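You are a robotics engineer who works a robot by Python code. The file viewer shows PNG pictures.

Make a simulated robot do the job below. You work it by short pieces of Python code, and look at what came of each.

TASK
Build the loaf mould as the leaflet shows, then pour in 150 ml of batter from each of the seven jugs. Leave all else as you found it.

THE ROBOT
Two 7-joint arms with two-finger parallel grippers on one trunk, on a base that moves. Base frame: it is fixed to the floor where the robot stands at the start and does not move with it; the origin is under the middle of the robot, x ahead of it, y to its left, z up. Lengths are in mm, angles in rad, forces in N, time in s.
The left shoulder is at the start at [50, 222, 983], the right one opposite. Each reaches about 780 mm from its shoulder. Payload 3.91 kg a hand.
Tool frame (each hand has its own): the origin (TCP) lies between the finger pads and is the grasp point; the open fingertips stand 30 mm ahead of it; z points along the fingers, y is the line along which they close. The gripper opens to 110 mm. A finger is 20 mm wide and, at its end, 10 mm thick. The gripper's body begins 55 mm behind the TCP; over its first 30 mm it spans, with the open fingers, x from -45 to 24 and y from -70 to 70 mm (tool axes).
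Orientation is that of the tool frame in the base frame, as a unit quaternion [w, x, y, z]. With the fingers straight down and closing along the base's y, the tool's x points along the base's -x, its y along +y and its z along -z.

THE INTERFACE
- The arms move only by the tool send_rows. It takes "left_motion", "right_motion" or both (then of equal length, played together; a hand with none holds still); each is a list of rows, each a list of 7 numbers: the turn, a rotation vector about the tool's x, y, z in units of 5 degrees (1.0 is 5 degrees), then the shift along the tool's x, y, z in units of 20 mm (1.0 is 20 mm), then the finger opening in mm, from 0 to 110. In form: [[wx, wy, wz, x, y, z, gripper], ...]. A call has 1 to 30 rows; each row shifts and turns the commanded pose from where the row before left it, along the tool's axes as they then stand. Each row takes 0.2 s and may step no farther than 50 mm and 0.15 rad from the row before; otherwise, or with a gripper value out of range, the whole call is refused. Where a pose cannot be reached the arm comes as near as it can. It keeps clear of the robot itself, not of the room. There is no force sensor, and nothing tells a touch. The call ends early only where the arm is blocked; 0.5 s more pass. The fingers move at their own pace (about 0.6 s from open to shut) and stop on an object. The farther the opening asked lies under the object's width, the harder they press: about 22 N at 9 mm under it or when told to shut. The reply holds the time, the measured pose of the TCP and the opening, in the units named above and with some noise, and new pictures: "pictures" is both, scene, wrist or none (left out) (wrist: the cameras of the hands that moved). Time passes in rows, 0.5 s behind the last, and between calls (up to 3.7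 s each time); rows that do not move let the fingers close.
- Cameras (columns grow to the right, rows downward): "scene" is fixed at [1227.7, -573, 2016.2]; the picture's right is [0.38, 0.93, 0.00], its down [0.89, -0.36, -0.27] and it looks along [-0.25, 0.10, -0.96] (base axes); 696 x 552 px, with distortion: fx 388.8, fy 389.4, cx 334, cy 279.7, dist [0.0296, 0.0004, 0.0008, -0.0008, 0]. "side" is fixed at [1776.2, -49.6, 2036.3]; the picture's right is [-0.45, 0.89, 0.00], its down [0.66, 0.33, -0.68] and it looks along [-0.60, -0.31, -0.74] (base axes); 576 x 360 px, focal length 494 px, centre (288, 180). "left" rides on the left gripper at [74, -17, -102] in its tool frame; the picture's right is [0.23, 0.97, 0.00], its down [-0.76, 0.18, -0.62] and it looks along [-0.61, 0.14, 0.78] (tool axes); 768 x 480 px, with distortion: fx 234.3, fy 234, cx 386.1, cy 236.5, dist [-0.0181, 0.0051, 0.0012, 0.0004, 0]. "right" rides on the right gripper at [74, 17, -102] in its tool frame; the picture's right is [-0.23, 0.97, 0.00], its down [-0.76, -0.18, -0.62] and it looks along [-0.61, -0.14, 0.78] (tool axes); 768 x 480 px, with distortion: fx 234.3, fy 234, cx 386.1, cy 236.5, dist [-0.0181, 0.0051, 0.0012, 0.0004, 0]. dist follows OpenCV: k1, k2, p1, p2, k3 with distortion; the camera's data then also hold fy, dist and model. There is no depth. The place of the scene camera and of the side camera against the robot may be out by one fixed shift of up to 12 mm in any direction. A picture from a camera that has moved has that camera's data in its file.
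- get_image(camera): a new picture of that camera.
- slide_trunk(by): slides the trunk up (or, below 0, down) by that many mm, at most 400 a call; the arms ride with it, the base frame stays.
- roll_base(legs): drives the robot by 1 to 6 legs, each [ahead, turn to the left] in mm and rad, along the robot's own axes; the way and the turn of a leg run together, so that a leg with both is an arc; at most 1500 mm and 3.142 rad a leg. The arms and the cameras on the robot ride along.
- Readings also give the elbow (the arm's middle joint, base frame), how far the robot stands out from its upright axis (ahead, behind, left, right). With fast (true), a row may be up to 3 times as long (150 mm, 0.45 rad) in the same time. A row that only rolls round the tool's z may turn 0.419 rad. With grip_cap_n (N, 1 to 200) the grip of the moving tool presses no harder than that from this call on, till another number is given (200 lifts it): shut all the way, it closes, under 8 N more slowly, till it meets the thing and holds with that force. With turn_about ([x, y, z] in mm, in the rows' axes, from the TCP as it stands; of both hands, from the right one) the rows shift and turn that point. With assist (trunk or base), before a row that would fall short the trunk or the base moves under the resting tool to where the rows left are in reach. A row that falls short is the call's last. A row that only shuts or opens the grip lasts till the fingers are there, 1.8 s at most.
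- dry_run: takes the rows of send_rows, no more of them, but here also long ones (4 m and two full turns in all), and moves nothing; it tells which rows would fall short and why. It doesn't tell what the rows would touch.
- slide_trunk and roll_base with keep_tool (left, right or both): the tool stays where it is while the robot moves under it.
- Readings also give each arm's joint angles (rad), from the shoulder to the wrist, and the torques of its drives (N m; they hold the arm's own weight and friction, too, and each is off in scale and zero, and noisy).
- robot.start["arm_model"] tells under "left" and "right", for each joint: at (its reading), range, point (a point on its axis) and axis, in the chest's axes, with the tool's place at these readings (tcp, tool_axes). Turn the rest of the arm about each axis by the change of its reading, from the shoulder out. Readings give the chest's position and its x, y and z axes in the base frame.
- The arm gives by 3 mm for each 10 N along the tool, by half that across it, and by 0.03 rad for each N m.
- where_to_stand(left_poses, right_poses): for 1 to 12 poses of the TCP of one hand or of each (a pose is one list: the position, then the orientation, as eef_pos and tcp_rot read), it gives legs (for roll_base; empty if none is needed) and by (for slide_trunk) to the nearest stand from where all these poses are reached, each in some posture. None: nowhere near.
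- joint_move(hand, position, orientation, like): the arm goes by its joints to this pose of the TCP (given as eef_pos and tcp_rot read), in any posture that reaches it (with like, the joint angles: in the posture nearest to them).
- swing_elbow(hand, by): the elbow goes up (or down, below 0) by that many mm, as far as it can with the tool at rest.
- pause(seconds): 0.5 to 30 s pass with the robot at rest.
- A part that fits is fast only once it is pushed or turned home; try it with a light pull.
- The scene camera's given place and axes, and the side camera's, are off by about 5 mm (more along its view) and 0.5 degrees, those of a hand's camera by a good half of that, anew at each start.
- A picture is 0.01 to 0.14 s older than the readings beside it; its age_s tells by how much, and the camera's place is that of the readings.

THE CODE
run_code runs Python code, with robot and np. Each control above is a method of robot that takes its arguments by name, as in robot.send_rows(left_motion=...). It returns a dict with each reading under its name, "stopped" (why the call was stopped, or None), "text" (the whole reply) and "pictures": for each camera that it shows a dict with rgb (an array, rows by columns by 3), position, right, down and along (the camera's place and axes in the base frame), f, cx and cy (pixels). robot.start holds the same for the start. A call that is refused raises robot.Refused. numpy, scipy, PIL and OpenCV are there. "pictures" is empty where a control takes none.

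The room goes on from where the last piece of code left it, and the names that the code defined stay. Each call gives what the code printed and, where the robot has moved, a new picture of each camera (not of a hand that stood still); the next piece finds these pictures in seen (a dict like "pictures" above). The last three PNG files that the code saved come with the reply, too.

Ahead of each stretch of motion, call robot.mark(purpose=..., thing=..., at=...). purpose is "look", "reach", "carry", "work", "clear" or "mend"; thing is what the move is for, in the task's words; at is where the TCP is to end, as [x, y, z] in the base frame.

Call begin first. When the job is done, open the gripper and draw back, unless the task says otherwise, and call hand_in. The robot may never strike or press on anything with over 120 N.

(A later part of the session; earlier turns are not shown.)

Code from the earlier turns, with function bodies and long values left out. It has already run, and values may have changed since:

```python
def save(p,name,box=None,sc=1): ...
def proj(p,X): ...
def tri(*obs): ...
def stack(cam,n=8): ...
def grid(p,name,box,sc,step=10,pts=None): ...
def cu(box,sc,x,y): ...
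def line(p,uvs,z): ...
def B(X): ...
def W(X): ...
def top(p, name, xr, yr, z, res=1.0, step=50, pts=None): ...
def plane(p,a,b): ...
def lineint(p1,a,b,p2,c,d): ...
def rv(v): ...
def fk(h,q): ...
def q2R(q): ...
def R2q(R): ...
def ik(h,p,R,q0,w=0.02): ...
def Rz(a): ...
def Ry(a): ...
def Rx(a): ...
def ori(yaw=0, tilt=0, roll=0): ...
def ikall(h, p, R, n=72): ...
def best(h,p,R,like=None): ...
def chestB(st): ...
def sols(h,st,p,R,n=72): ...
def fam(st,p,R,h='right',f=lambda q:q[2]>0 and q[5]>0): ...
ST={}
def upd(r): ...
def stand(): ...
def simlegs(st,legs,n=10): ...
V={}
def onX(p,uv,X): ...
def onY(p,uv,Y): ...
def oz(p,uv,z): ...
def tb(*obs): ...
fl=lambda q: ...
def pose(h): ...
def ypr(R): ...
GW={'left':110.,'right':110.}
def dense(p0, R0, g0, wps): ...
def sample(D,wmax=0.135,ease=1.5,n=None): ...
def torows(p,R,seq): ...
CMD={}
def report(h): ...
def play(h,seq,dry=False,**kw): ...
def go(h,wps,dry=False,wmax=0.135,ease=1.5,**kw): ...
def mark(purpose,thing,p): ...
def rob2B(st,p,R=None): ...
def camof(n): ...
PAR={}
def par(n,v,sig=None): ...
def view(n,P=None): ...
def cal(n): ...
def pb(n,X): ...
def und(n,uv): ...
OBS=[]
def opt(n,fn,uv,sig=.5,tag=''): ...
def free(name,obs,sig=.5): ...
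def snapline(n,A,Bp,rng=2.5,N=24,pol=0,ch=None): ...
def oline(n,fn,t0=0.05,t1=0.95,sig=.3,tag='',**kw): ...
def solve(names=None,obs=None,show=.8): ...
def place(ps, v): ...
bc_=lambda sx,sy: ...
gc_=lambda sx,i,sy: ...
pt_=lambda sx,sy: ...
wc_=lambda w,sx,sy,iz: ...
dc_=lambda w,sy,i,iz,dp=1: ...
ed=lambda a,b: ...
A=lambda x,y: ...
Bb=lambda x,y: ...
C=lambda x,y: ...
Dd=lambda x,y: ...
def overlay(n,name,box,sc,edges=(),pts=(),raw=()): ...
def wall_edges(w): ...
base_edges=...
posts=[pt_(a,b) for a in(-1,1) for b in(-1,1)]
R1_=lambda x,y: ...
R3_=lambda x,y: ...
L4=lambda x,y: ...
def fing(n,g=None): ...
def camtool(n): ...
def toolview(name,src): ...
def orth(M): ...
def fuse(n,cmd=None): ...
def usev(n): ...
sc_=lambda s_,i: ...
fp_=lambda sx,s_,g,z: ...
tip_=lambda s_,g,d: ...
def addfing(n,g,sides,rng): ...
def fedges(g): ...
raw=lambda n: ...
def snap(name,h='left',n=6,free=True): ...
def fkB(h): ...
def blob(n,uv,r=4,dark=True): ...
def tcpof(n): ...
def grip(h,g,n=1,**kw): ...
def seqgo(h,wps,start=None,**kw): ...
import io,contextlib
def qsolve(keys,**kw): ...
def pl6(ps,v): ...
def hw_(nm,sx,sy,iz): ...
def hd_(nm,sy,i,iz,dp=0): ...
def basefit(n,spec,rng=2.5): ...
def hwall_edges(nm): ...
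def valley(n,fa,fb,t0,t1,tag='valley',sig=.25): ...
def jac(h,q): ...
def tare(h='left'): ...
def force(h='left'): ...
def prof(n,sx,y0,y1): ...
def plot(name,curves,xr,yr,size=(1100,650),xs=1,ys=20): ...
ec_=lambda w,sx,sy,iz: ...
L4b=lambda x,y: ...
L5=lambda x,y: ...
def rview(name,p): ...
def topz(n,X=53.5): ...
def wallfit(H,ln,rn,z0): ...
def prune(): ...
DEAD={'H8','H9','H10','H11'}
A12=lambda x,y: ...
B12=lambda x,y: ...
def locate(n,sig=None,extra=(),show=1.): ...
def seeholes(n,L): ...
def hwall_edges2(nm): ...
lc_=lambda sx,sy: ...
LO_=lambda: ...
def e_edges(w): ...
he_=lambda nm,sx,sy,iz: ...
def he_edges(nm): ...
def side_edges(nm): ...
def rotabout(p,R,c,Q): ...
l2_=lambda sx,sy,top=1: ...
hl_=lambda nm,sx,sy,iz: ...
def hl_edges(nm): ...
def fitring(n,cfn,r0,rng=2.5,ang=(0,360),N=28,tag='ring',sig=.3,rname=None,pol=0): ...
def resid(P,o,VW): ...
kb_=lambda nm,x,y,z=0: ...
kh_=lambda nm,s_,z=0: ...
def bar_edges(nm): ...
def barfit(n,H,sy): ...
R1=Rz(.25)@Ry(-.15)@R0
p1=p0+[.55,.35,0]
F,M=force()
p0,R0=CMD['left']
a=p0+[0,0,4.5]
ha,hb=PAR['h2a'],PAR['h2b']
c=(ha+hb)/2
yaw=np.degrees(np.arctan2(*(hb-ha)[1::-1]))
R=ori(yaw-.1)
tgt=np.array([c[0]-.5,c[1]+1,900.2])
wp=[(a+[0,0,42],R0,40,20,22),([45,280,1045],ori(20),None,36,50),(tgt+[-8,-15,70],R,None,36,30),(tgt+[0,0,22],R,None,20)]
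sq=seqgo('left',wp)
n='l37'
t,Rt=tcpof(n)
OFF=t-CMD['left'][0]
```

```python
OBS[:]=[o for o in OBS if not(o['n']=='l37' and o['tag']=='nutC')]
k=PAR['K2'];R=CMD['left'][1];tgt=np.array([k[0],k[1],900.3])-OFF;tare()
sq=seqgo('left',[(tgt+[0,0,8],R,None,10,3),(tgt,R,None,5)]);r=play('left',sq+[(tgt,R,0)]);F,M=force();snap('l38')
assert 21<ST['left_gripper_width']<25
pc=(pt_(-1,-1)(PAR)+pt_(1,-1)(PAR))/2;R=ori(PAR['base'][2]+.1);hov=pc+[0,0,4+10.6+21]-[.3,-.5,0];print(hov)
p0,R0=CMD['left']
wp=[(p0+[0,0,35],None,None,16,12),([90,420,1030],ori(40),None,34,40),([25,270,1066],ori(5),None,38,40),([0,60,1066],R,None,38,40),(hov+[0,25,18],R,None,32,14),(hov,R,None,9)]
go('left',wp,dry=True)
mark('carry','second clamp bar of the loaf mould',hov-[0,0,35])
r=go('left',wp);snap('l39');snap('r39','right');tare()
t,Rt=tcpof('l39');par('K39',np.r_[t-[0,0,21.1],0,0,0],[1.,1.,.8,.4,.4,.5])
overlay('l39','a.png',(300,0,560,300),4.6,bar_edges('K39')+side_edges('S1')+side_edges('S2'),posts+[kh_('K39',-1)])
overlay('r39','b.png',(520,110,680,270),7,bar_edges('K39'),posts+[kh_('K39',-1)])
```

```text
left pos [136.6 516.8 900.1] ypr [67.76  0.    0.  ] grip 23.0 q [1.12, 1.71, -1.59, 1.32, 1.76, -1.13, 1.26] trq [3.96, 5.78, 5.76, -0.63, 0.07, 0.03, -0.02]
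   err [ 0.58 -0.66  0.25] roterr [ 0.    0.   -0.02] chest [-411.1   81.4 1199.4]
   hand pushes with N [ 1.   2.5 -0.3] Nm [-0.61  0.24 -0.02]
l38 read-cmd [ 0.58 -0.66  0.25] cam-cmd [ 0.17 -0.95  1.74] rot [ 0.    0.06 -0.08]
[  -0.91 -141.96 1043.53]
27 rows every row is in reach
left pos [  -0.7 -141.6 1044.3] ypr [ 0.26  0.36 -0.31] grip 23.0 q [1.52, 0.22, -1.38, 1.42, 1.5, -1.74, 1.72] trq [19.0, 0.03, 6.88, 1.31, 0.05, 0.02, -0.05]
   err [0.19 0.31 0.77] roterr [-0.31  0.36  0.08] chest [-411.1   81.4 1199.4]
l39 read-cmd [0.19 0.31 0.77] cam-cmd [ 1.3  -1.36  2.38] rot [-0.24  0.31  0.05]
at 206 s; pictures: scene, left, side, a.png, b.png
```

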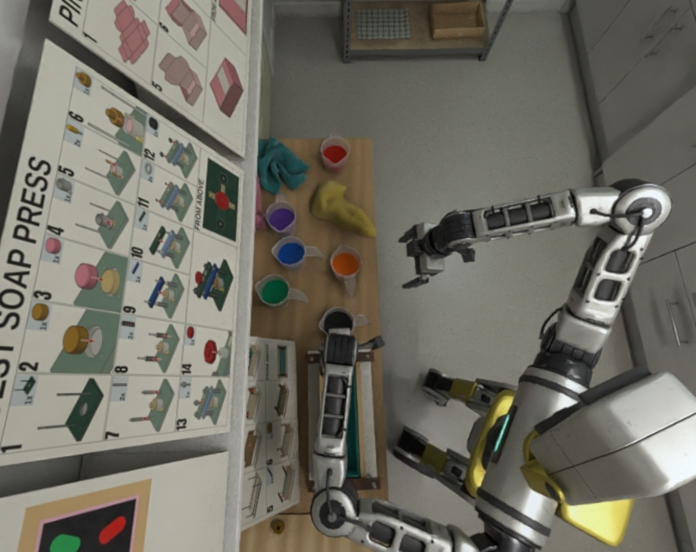

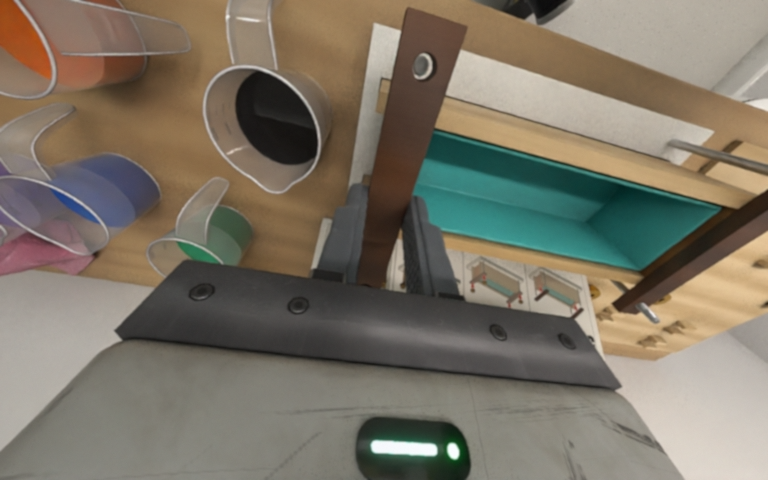

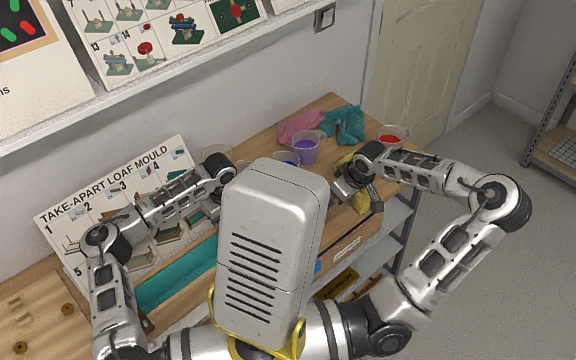

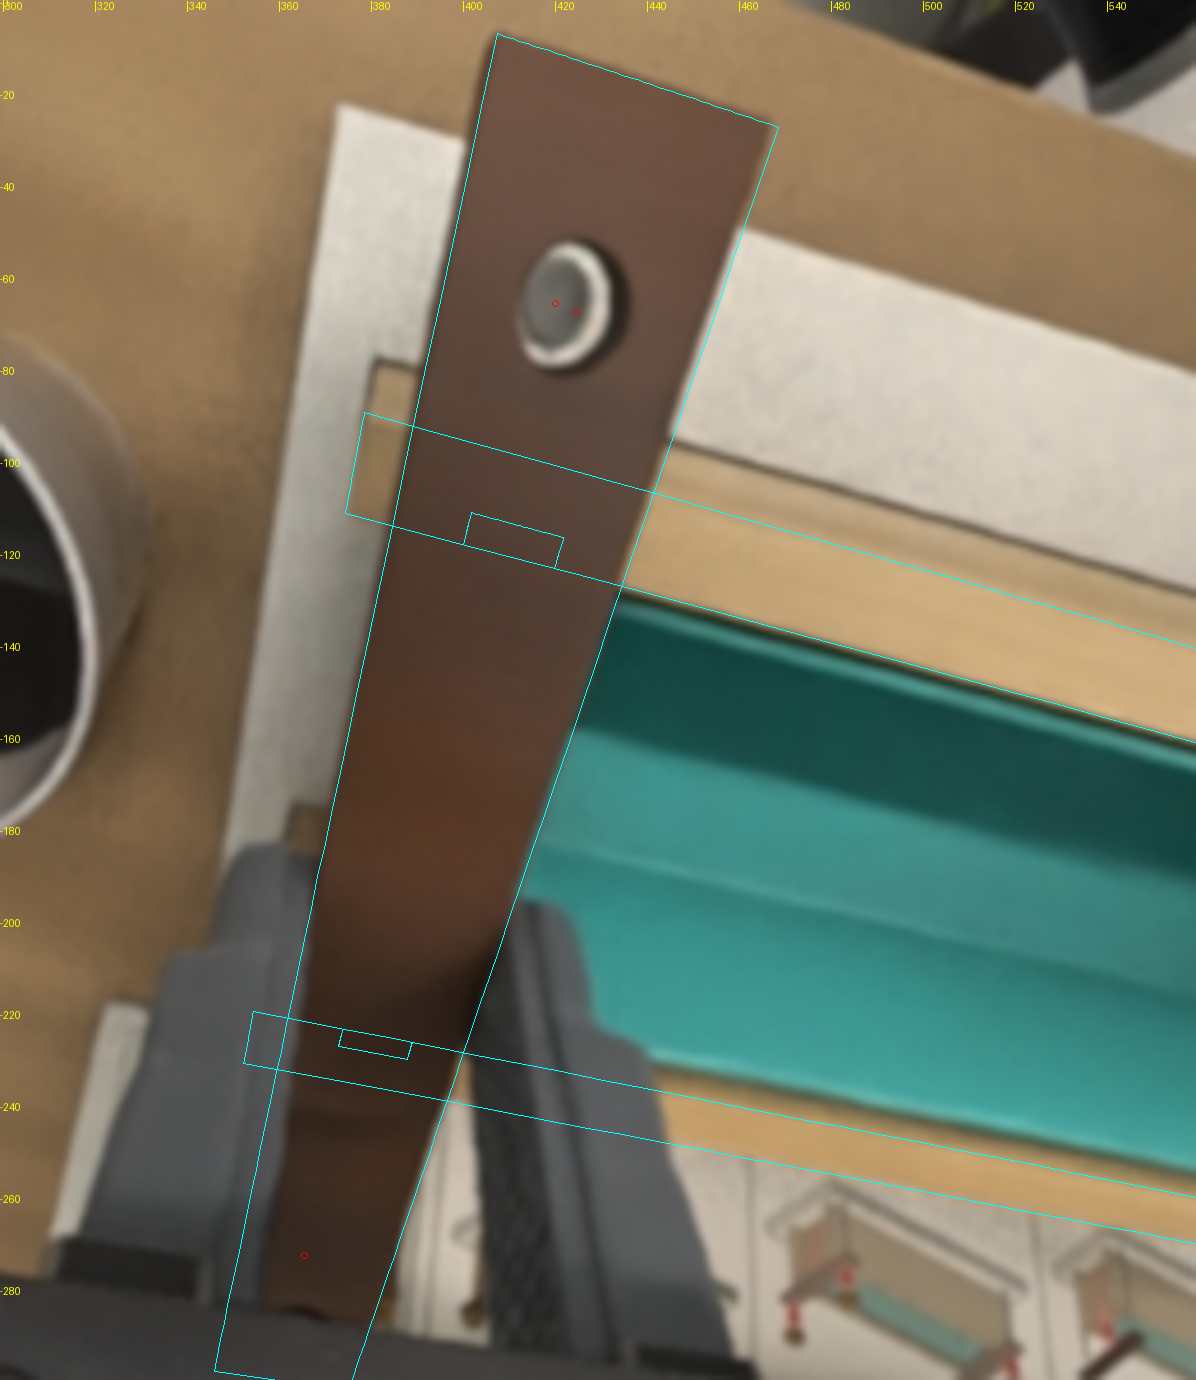

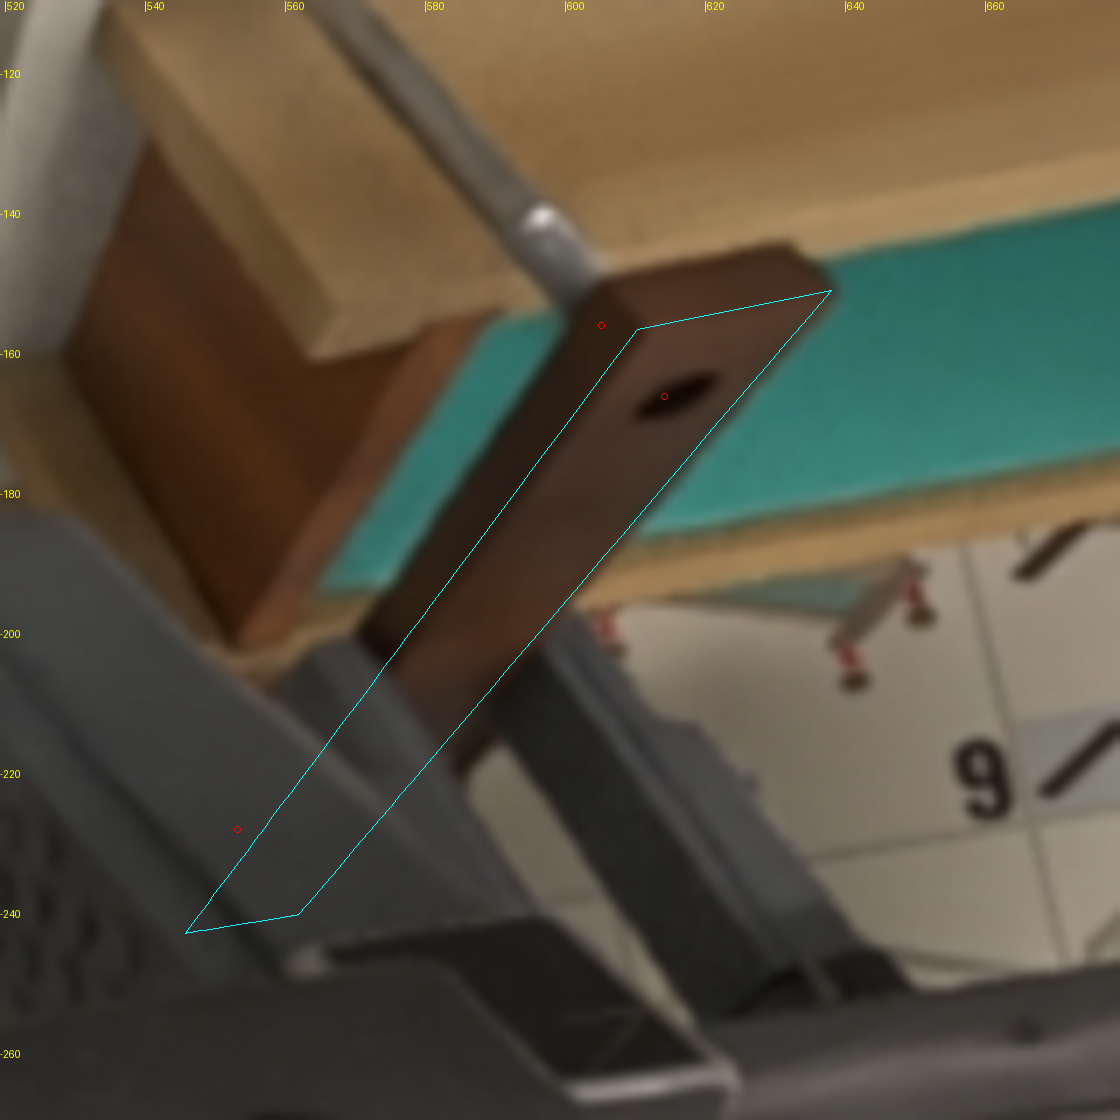

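```python
basefit('l39',[('be',-1,0,.05,.85)],rng=2)
barfit('l39','K39',-1)
k=PAR['K39'];err=(kh_('K39',-1,1)(PAR)-pt_(-1,-1)(PAR)+kh_('K39',1,1)(PAR)-pt_(1,-1)(PAR))/2;dyaw=PAR['base'][2]-k[5];print(err,dyaw)
assert np.abs(err[:2]).max()<2 and abs(dyaw)<.8
p0,R0=CMD['left'];R1=Rz(dyaw*.8)@Ry(-.25)@R0;p1=p0-err*[1,1,0]
mark('work','second clamp bar of the loaf mould',p1-[0,0,35.5])
r=play('left',[(p1+[0,0,-z],R1,0) for z in(1,2.5,4,5.5,7.5,10)]);F,M=force();snap('l40',free=False)
if F[2]>-5 and pose('left')[0][2]-CMD['left'][0][2]<3:
    a=p1-[0,0,34.5]
    r=go('left',[(a+[0,0,5],R1,None,7,2),(a-[0,0,3],R1,None,3)],ease=1);force();snap('l41',free=False);snap('r41','right')
    grid(V['l41'],'a.png',(300,0,560,300),4,20)
```

```text
res l39 k (np.float64(0.52), np.float64(0.38))
  res l39 k (np.float64(-0.09), np.float64(0.57))
K39 [  -0.78 -142.26 1023.61   -0.2     0.12    0.05] +- [0.12 0.21 0.64 0.41 0.36 0.14]
hole-post [-0.19  0.2   5.16]
hole-post [-0.19  0.13  4.87]
[  -0.58 -142.23 1044.88] [ 0.2   0.22 -0.16]
[-0.19  0.16  5.01] 0.027846927751448834
left pos [  -0.3 -142.4 1033.9] ypr [ 0.26 -0.09 -0.07] grip 23.0 q [1.5, 0.22, -1.41, 1.43, 1.48, -1.7, 1.72] trq [18.54, 0.18, 6.72, 1.11, -0.11, 0.05, -0.03]
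   err [ 0.38 -0.24  0.37] roterr [-0.07  0.16  0.06] chest [-410.5   82.3 1203.5]
   hand pushes with N [ 0.6 -0.3 -1. ] Nm [ 0.   -0.03  0.02]
l40 read-cmd [ 0.38 -0.24  0.37] cam-cmd [1.9  0.16 1.97] rot [-0.12  0.06  0.06]
left pos [  -0.2 -143.1 1010.2] ypr [ 0.26 -0.03 -0.16] grip 23.0 q [1.46, 0.22, -1.43, 1.43, 1.44, -1.67, 1.72] trq [15.12, -0.48, 4.7, 0.55, -0.2, 0.11, -0.05]
   err [ 0.56 -1.02  4.17] roterr [-0.16  0.22  0.06] chest [-410.9   82.6 1203.6]
   hand pushes with N [ 1.3 -4.4 -8.7] Nm [0.69 0.04 0.  ]
l41 read-cmd [ 0.56 -1.02  4.17] cam-cmd [ 1.46 -1.35  5.22] rot [-0.21  0.15  0.02]
at 209 s; pictures: scene, left, side, a.png
```

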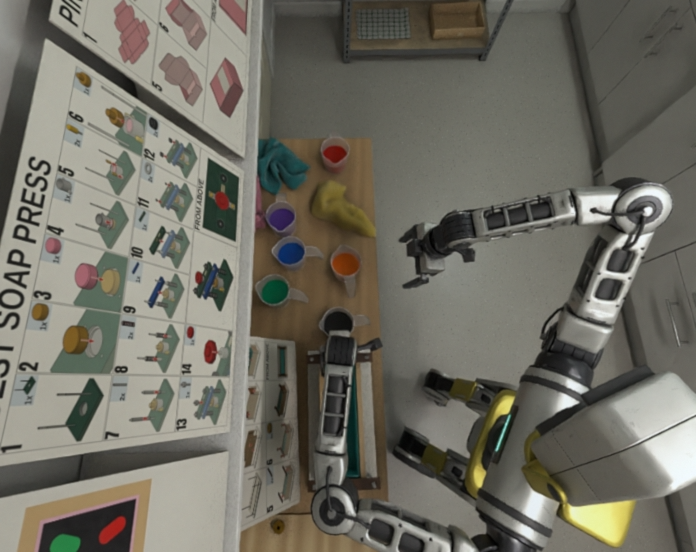

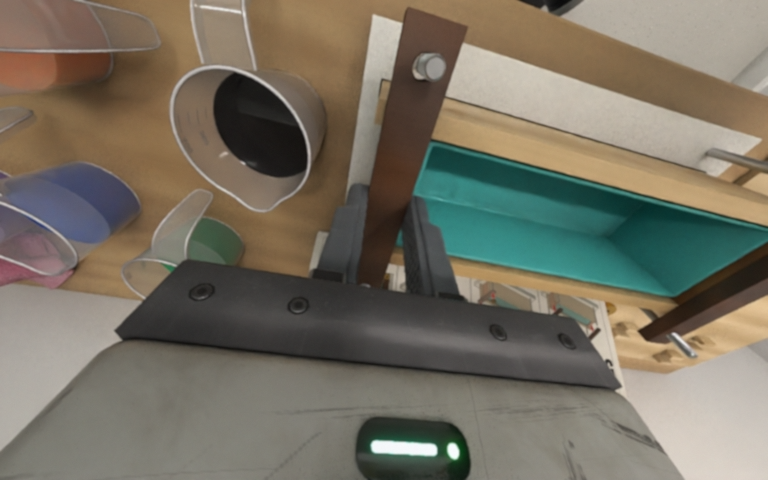

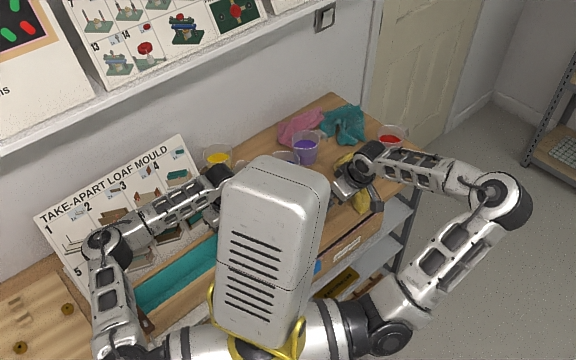

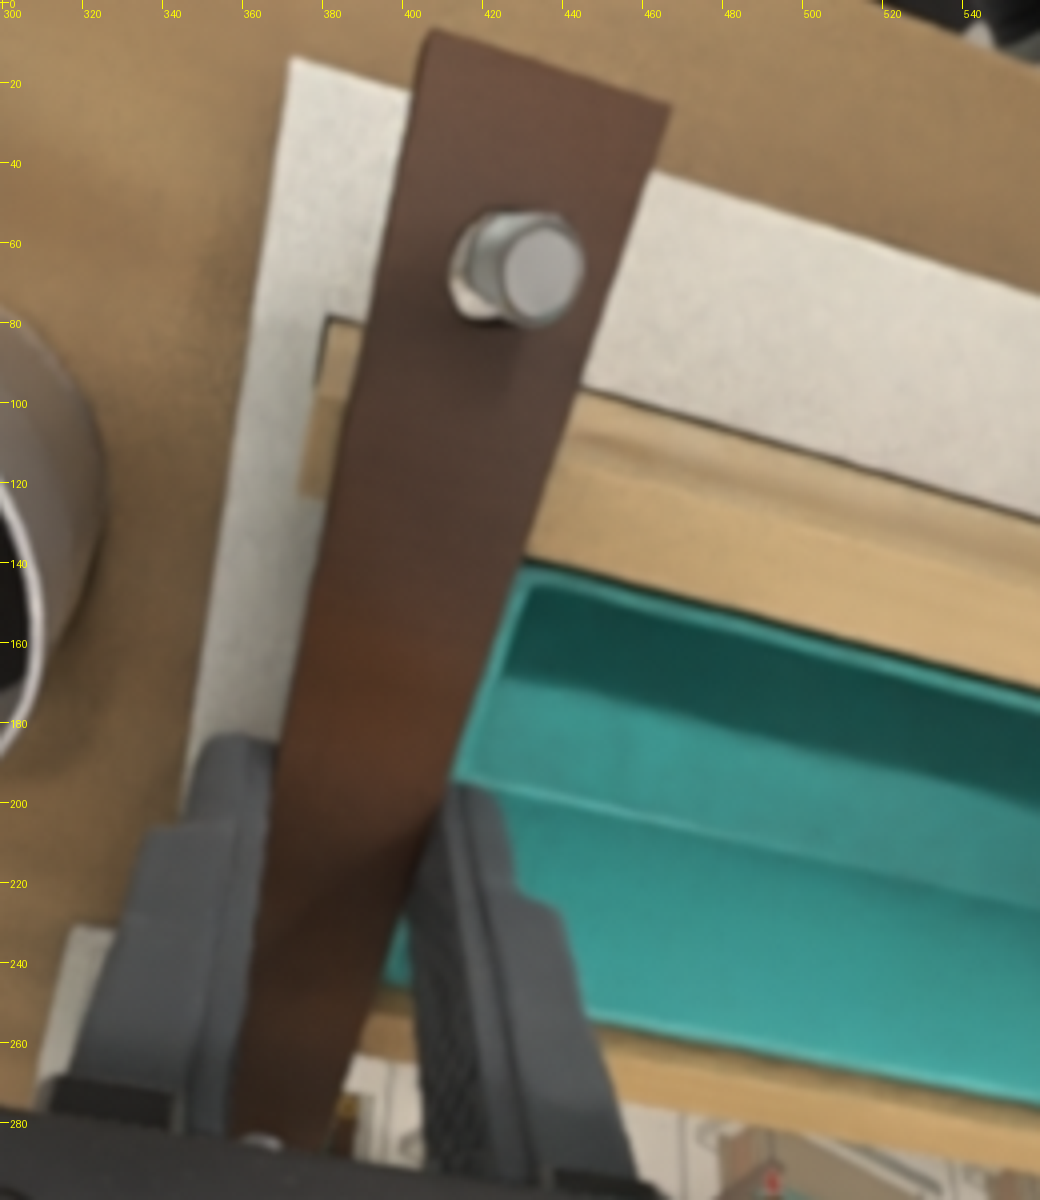

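```python
p0,R0=CMD['left'];a=p0+[0,0,3.8]
mark('clear','second clamp bar of the loaf mould',a+[0,0,45])
r=play('left',[(a,R0,0),(a,R0,42)])
st=stand()
for nm,q in(('ff',pt_(-1,-1)(PAR)),('fb',pt_(1,-1)(PAR)),('nb',pt_(1,1)(PAR))): print(nm,fam(st,q+[0,0,25],ori(0),'left',lambda q:fl(q) and abs(q[5]+1.65)<.15))
c=PAR['nutB'];R=ori(50);tgt=np.array([c[0]-.5,c[1]+.9,900.])
wp=[(a+[0,0,48],R0,42,20,22),([20,100,1064],ori(15),44,38,50),([70,290,1055],ori(38),None,38,50),(tgt+[-8,-8,70],R,None,36,30),(tgt+[0,0,22],R,None,20)]
sq=seqgo('left',wp);play('left',sq,dry=True)
mark('reach','nut of the loaf mould',tgt)
r=play('left',sq);snap('l42');n='l42'
overlay(n,'a.png',(320,140,460,260),9,[],[PAR['nutB']])
```

```text
left pos [  -0.2 -143.1 1010.1] ypr [ 0.26 -0.03 -0.16] grip 41.8 q [1.46, 0.22, -1.43, 1.43, 1.44, -1.67, 1.72] trq [18.46, 0.08, 7.04, 1.79, 0.03, 0.05, -0.05]
   err [ 0.56 -1.02  0.27] roterr [-0.16  0.22  0.06] chest [-410.5   82.4 1203.4]
ff ([1.68, 0.19, -1.63, 1.62, 1.68, -1.52, 1.95], [17.0, 132.0, 1235.0], np.float64(0.48))
fb ([1.69, 0.22, -1.71, 1.18, 1.73, -1.51, 1.47], [21.0, 142.0, 1237.0], np.float64(0.5))
nb ([1.83, 1.23, -1.8, 2.04, 1.65, -1.54, 1.33], [-19.0, 428.0, 1229.0], np.float64(0.46))
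22 rows every row is in reach
left pos [149.  397.7 921.7] ypr [49.64  0.2  -0.12] grip 43.1 q [1.11, 1.62, -1.43, 1.57, 1.6, -1.25, 1.34] trq [6.67, 4.87, 6.68, 0.79, -0.05, 0.02, 0.0]
   err [-0.11 -0.78 -0.3 ] roterr [-0.23  0.04 -0.36] chest [-410.5   82.4 1203.4]
l42 read-cmd [-0.11 -0.78 -0.3 ] cam-cmd [ 1.21 -0.99  1.02] rot [-0.25 -0.02 -0.33]
at 214 s; pictures: scene, left, side, a.png
```

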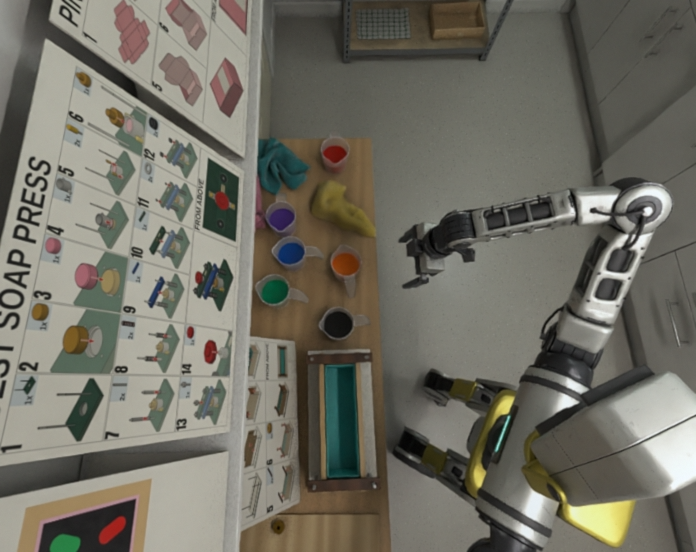

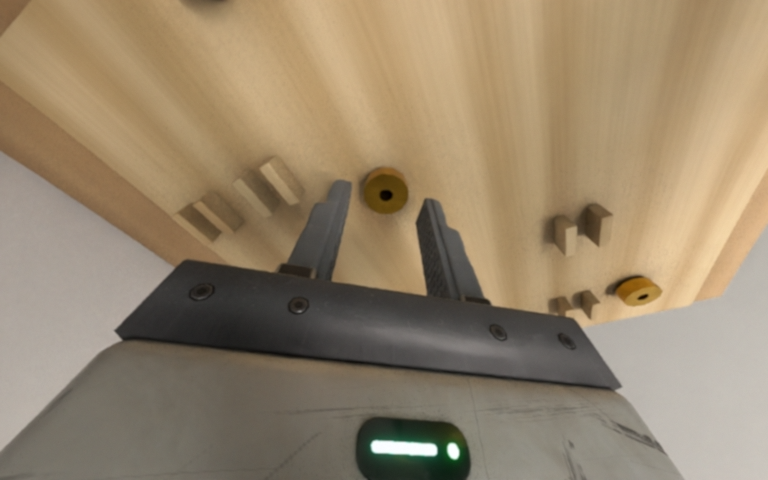

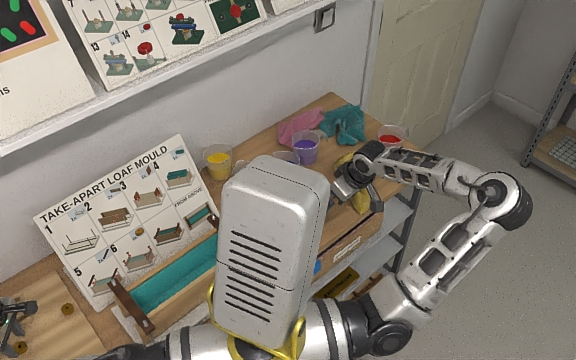

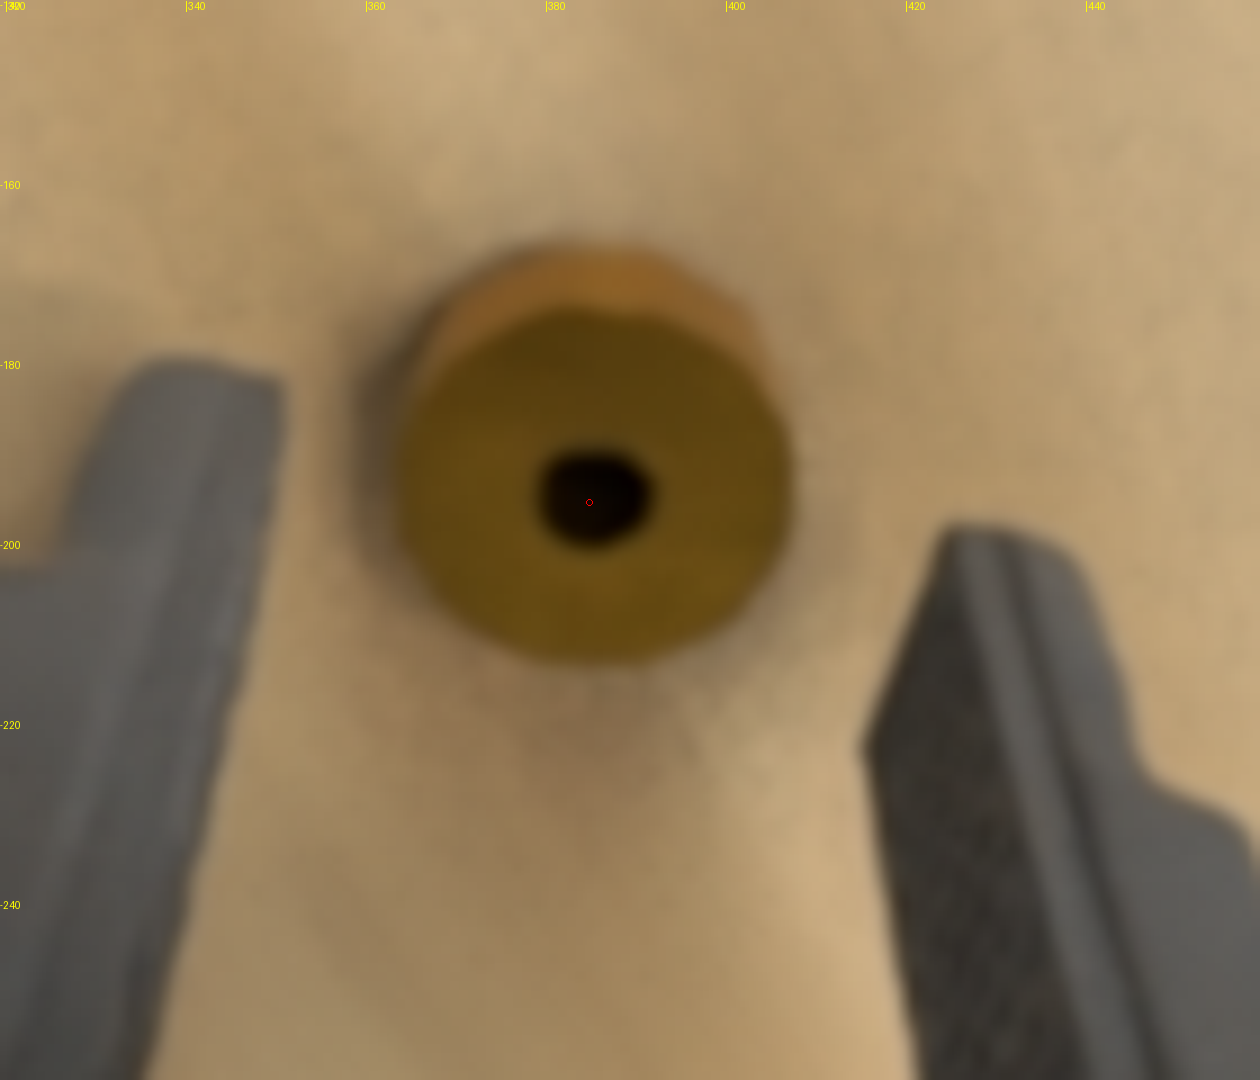

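```python
ZN=882.8
def nutat(n,guess,z):
    par('_n',np.r_[guess[:2],z],[5,5,.001]);k0=len(OBS)
    uv=blob(n,pb(n,PAR['_n'])[0],10);PAR['_n'][:2]=oz(cal(n),uv,z)[:2]
    fitring(n,lambda P:P['_n'],4.,rname=lambda P:P['_r'][0],rng=2);par('_r',[4.],[.5])
    with contextlib.redirect_stdout(io.StringIO()): solve(['_n','_r'],OBS[k0:])
    del OBS[k0:];print('nut',PAR['_n'],'hole r',PAR['_r']);return PAR['_n'].copy()
DEAD|={'_n','_r'}
def picknut(n,guess):
    c=nutat(n,guess,ZN);t,Rt=tcpof(n);p0,R=CMD['left'];tgt=p0+(c-t);tgt[2]=900.0;print('shift',tgt-p0);tare()
    sq=seqgo('left',[(tgt+[0,0,9],R,None,10,3),(tgt,R,None,5)]);r=play('left',sq+[(tgt,R,0)]);force()
def heldnut(n):
    toolview('lTn',n);o,R=view('lTn');uv=blob(n,(385,206),11);d=R@np.r_[und(n,uv)[0],1];out=[]
    for z in(17.6,): out.append(o+d*(z-o[2])/d[2])
    print('held nut hole px',uv,'in tool',out[0]);return out[0]
picknut('l42',PAR['nutB']);snap('l43');HN=heldnut('l43')
assert 24<ST['left_gripper_width']<32
q=pt_(-1,-1)(PAR);R=ori(50);hov=q+[0,0,4+32.3]-R@np.array([HN[0],0,0])-[.4,-.5,0];print(hov)
p0,R0=CMD['left']
wp=[(p0+[0,0,35],None,None,18,12),([80,320,1040],R,None,36,40),([20,220,1066],R,None,38,40),([-30,20,1066],R,None,38,40),(hov+[5,20,18],R,None,32,14),(hov,R,None,9)]
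go('left',wp,dry=True)
mark('carry','nut of the loaf mould',hov-[0,0,4])
r=go('left',wp);snap('l44');snap('r44','right');tare();heldnut('l44')
par('KF',[-.6,-142.4,989,0,0,.08],[.7,.7,.7,.05,.1,.5]);par('KN',[-1,153.3,989,0,0,.08],[.7,.7,.7,.05,.1,.5])
overlay('l44','a.png',(200,0,620,300),3.5,bar_edges('KF')+side_edges('S1')+side_edges('S2')+base_edges[8:],posts)
overlay('r44','b.png',(520,110,680,270),7,bar_edges('KF'),posts)
```

```text
nut [149.06 397.33 882.8 ] hole r [3.97]
shift [ -0.37  -0.58 -22.  ]
left pos [149.1 396.7 899.1] ypr [49.95  0.2  -0.12] grip 29.0 q [1.07, 1.59, -1.46, 1.55, 1.59, -1.18, 1.34] trq [7.74, 5.24, 6.88, 0.37, 0.07, 0.05, -0.05]
   err [ 0.42 -1.2  -0.9 ] roterr [-0.23  0.04 -0.05] chest [-410.5   82.4 1203.4]
   hand pushes with N [1.7 1.2 1.3] Nm [-0.37  0.37 -0.05]
l43 read-cmd [ 0.42 -1.2  -0.9 ] cam-cmd [ 0.74 -0.2   1.28] rot [-0.21  0.01 -0.01]
held nut hole px [384.84 214.88] in tool [-0.52 -0.01 17.6 ]
[ -72.34 -142.45 1044.23]
24 rows every row is in reach
left pos [ -72.8 -143.3 1043.8] ypr [50.05  0.21  0.14] grip 29.0 q [1.54, 0.17, -1.44, 1.61, 1.55, -1.7, 2.83] trq [17.4, -0.06, 7.14, 1.53, 0.04, 0.09, -0.03]
   err [-0.43 -0.89 -0.43] roterr [-0.07  0.25  0.05] chest [-410.9   81.3 1203.7]
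l44 read-cmd [-0.43 -0.89 -0.43] cam-cmd [ 1.24 -1.17  0.67] rot [-0.09  0.18  0.03]
held nut hole px [387.53 214.16] in tool [ 0.32  1.38 17.6 ]
at 221 s; pictures: scene, left, side, a.png, b.png
```

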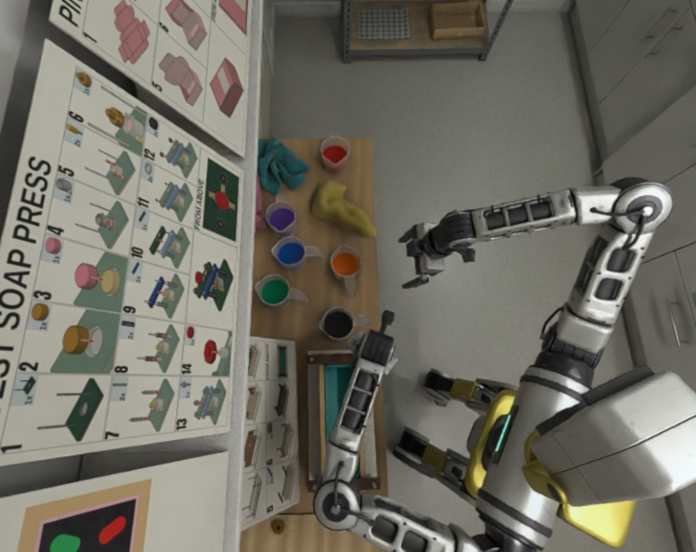

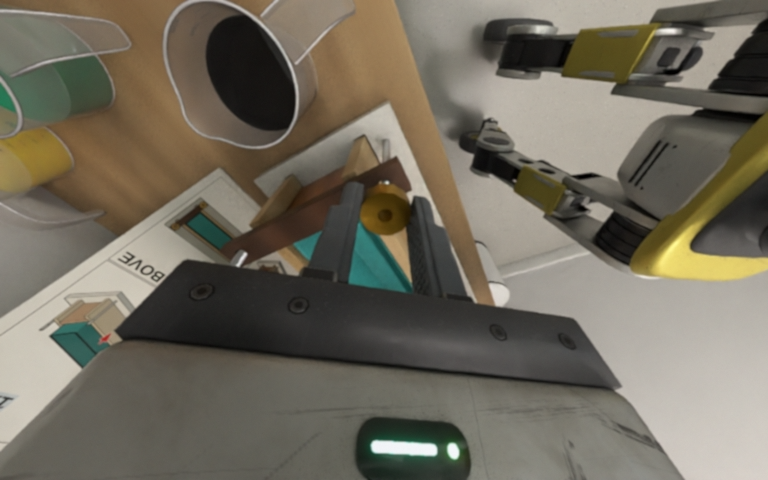

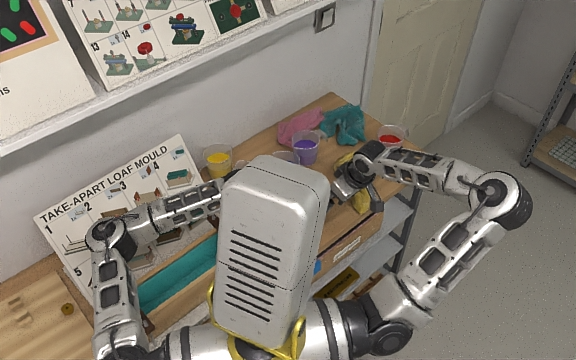

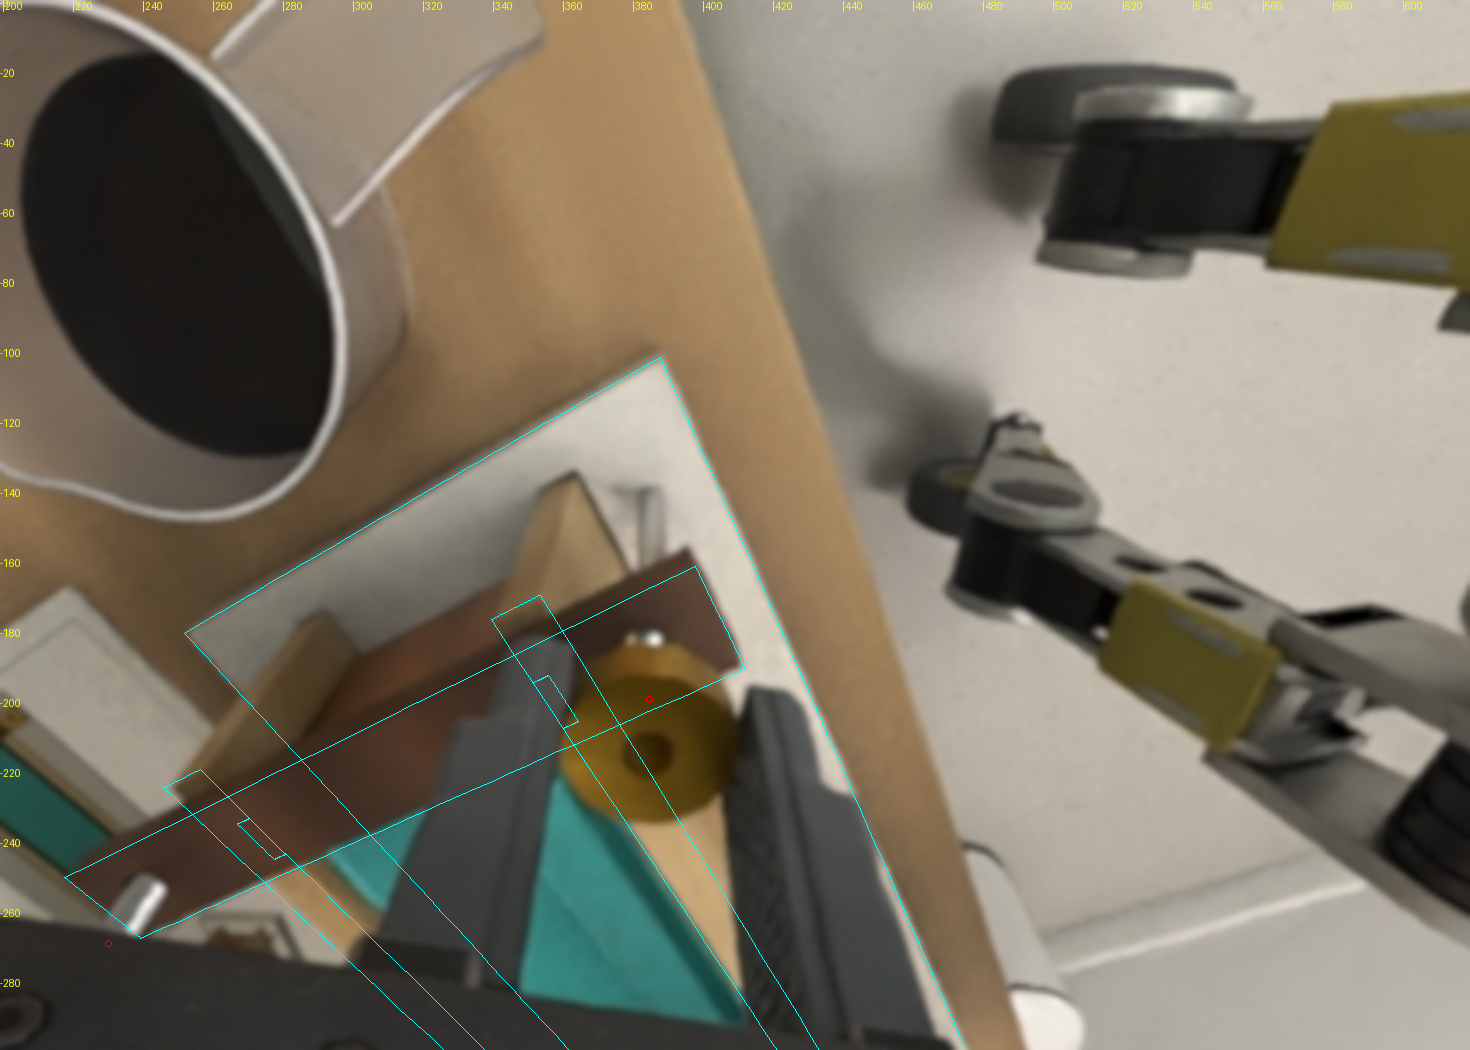

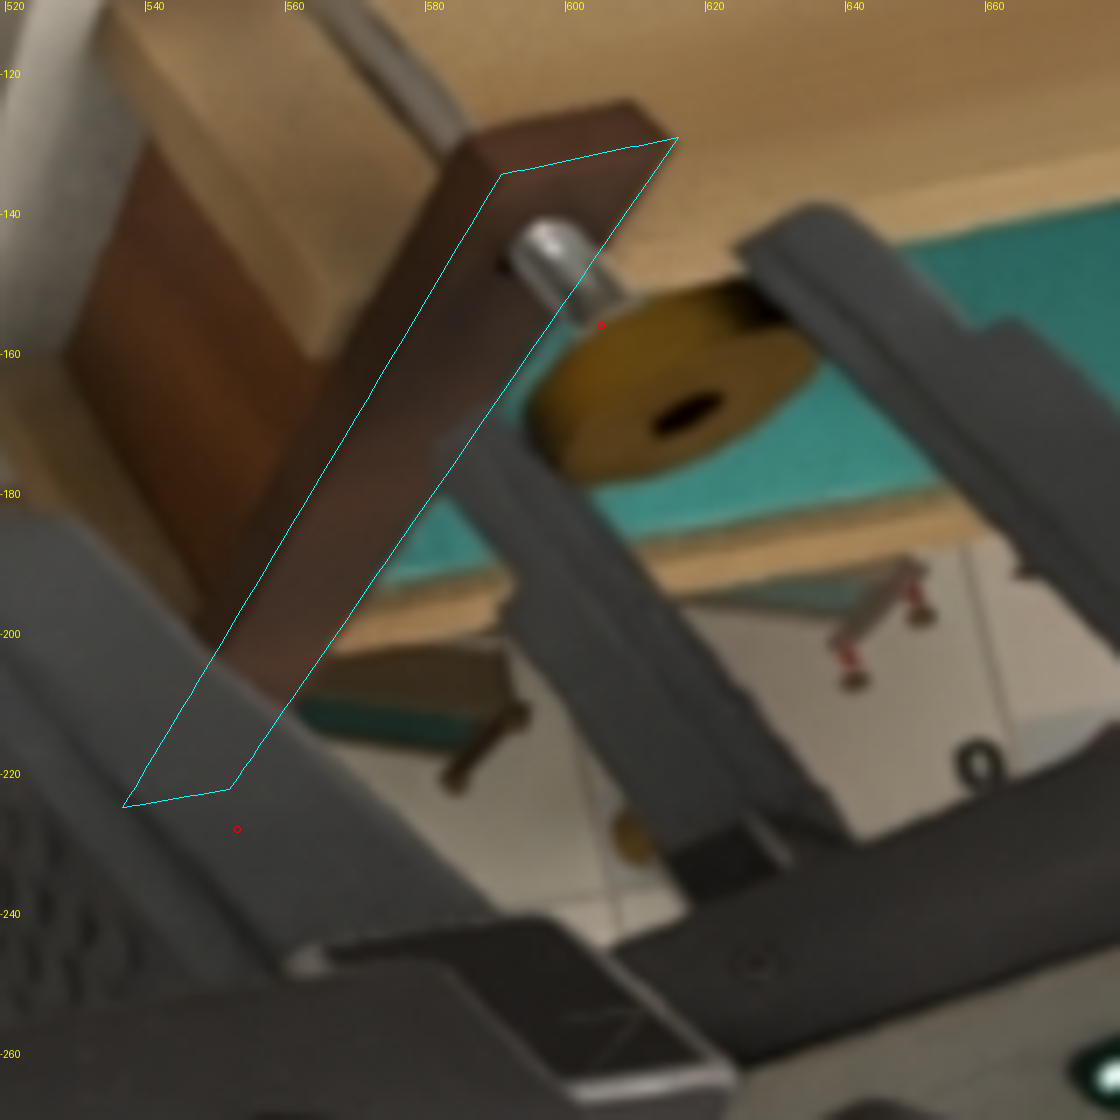

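```python
n='l44';basefit(n,[('be',-1,0,.03,.97),('b',-1,0,.02,.8)],rng=2)
oline(n,ed(hw_('S2',-1,-1,1),hw_('S2',-1,1,1)),.62,.8,rng=1.5,tag='S top',sig=.6)
oline(n,ed(kb_('KF',-1,1),kb_('KF',1,1)),.35,.95,tag='k',rng=2,sig=1)
t,Rt=locate(n,show=.5);e=t+Rt@np.array([HN[0],0,32.3])-q;print('nut bottom - post top',e)
p0,R0=CMD['left'];p1=p0-e*[1,1,0]
mark('work','nut of the loaf mould',p1-[0,0,23])
r=play('left',[(p1+[0,0,-z],R0,0) for z in(1,2.5,4,5.5,7,8)]);F,M=force();snap('l45',free=False);snap('r45','right')
overlay('r45','b.png',(560,110,660,200),9,[],posts)
```

```text
res l44 b-10 (np.float64(-0.01), np.float64(0.52))
  res l44 k (np.float64(0.74), np.float64(0.33))
l44 tcp [ -71.79 -143.31 1044.44] [50.03  0.12  0.01] minus cmd [ 0.54 -0.86  0.21] [-0.09  0.09  0.03]
nut bottom - post top [ 0.09 -0.41  4.21]
left pos [ -70.1 -142.1 1037.8] ypr [50.05  0.21  0.14] grip 29.0 q [1.53, 0.18, -1.44, 1.61, 1.54, -1.69, 2.83] trq [17.04, -0.37, 7.3, 0.82, -0.02, 0.09, -0.06]
   err [ 2.31 -0.1   1.57] roterr [-0.07  0.25  0.05] chest [-411.    81.4 1203.7]
   hand pushes with N [ 1.4 -4.2  0. ] Nm [ 0.75  0.23 -0.03]
l45 read-cmd [ 2.31 -0.1   1.57] cam-cmd [ 1.06 -0.83  2.91] rot [-0.07  0.19  0.08]
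at 223 s; pictures: scene, left, side, b.png
```

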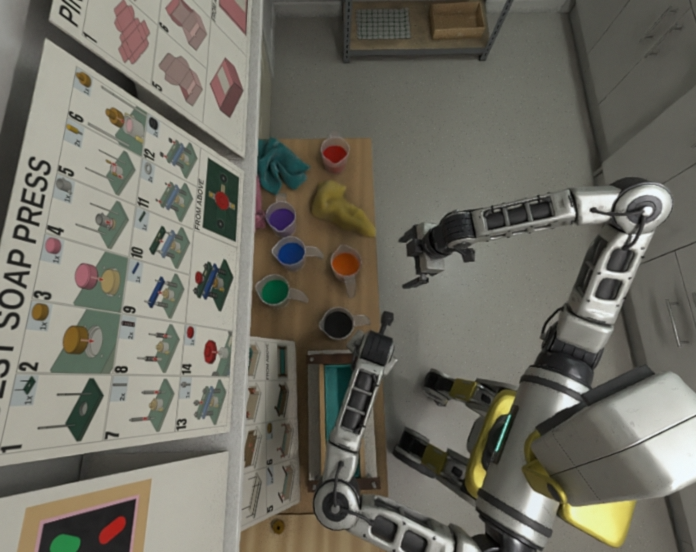

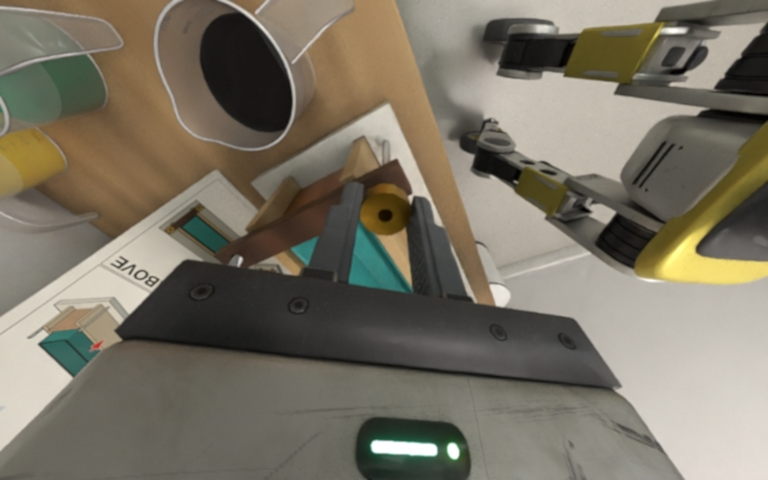

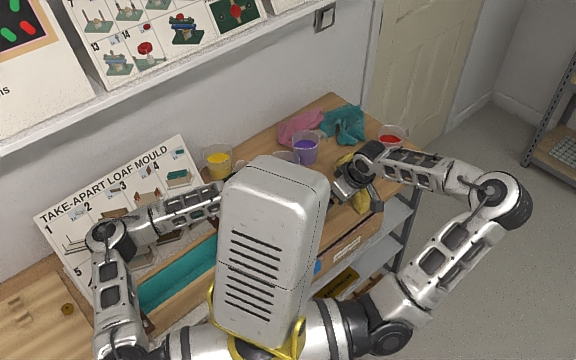

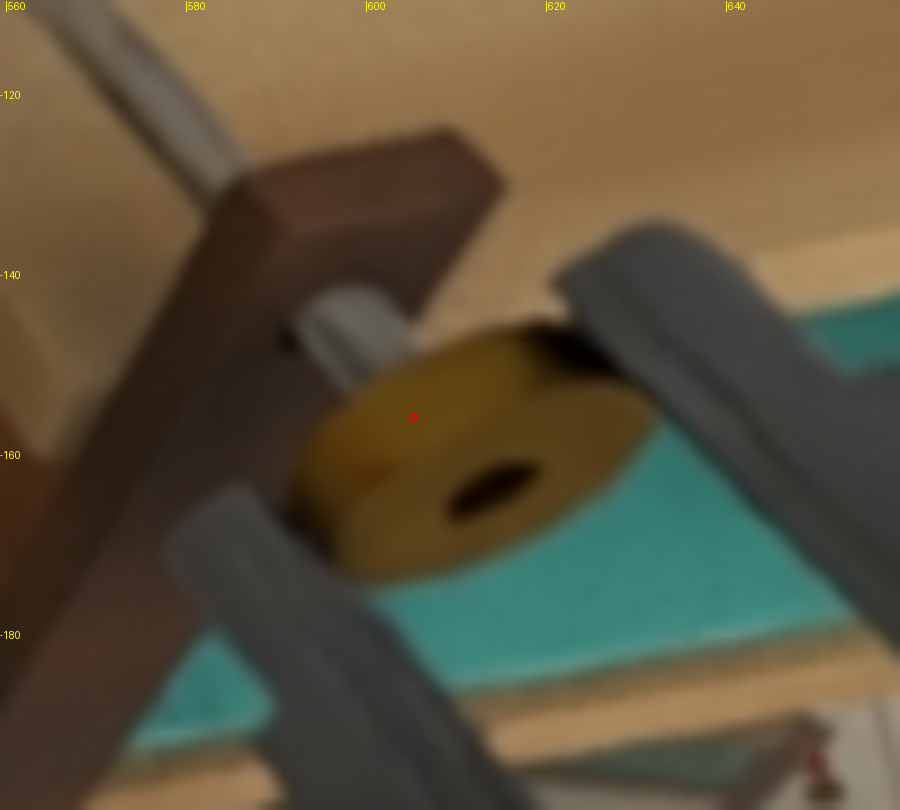

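```python
import inspect
report('left')
print(CMD, GW)
print(ST.keys())
```

```text
left pos [ -70.1 -142.1 1037.8] ypr [50.05  0.21  0.14] grip 29.0 q [1.53, 0.18, -1.44, 1.61, 1.54, -1.69, 2.83] trq [17.04, -0.37, 7.3, 0.82, -0.02, 0.09, -0.06]
   err [ 2.31 -0.1   1.57] roterr [-0.07  0.25  0.05] chest [-411.    81.4 1203.7]
{'left': (array([ -72.43, -142.04, 1036.23]), array([[-0.64, -0.77,  0.  ],
       [-0.77,  0.64,  0.  ],
       [ 0.  ,  0.  , -1.  ]]))} {'left': 0, 'right': 110.0}
dict_keys(['stopped', 'time', 'left_eef_pos', 'left_tcp_rot', 'left_gripper_width', 'left_joint angles', 'left_joint torques', 'left_elbow', 'right_eef_pos', 'right_tcp_rot', 'right_gripper_width', 'right_joint angles', 'right_joint torques', 'right_elbow', 'trunk travel left (down, up)', 'robot x, y, heading', 'stands out', 'chest position', 'chest axes', 'arm_model', 'cut short', "left joints allow a turn about the tool's z of", 'stopped in leg 2'])
at 223 s; pictures: none, as the robot has not moved
```

```python
print(ST["left joints allow a turn about the tool's z of"])
save(V['r45'],'a.png',(560,110,660,200),9)
save(V['l45'],'b.png')
print(list(V.keys()))
```

```text
[5.76, -0.175]
['r0', 'l0', 'r1', 'l1', 'r2', 'l3', 'r3', 'l4', 'SC0', 'SD0', 'lT110', 'lT45', 'rT110', 'rT110b', 'l5', 'l6', 'l7', 'r7', 'SC7', 'l8', 'r8', 'r9', 'l9', 'l10', 'l11', 'r10', 'r11', 'l12', 'r12', 'l13', 'r13', 'l14', 'l15', 'l16', 'r16', 'l17', 'r17', 'l18', 'r18', 'l19', 'l20', 'l21', 'r21', 'l22', 'l23', 'l24', 'l25', 'r25', 'l26', 'r26', 'l27', 'l28', 'l29', 'r29', 'l30', 'r30', 'l31', 'r31', 'l32', 'r32', 'l33', 'l34', 'l35', 'l36', 'l37', 'l38', 'l39', 'r39', 'l40', 'l41', 'r41', 'l42', 'l43', 'lTn', 'l44', 'r44', 'l45', 'r45']
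at 223 s; pictures: a.png, b.png
```

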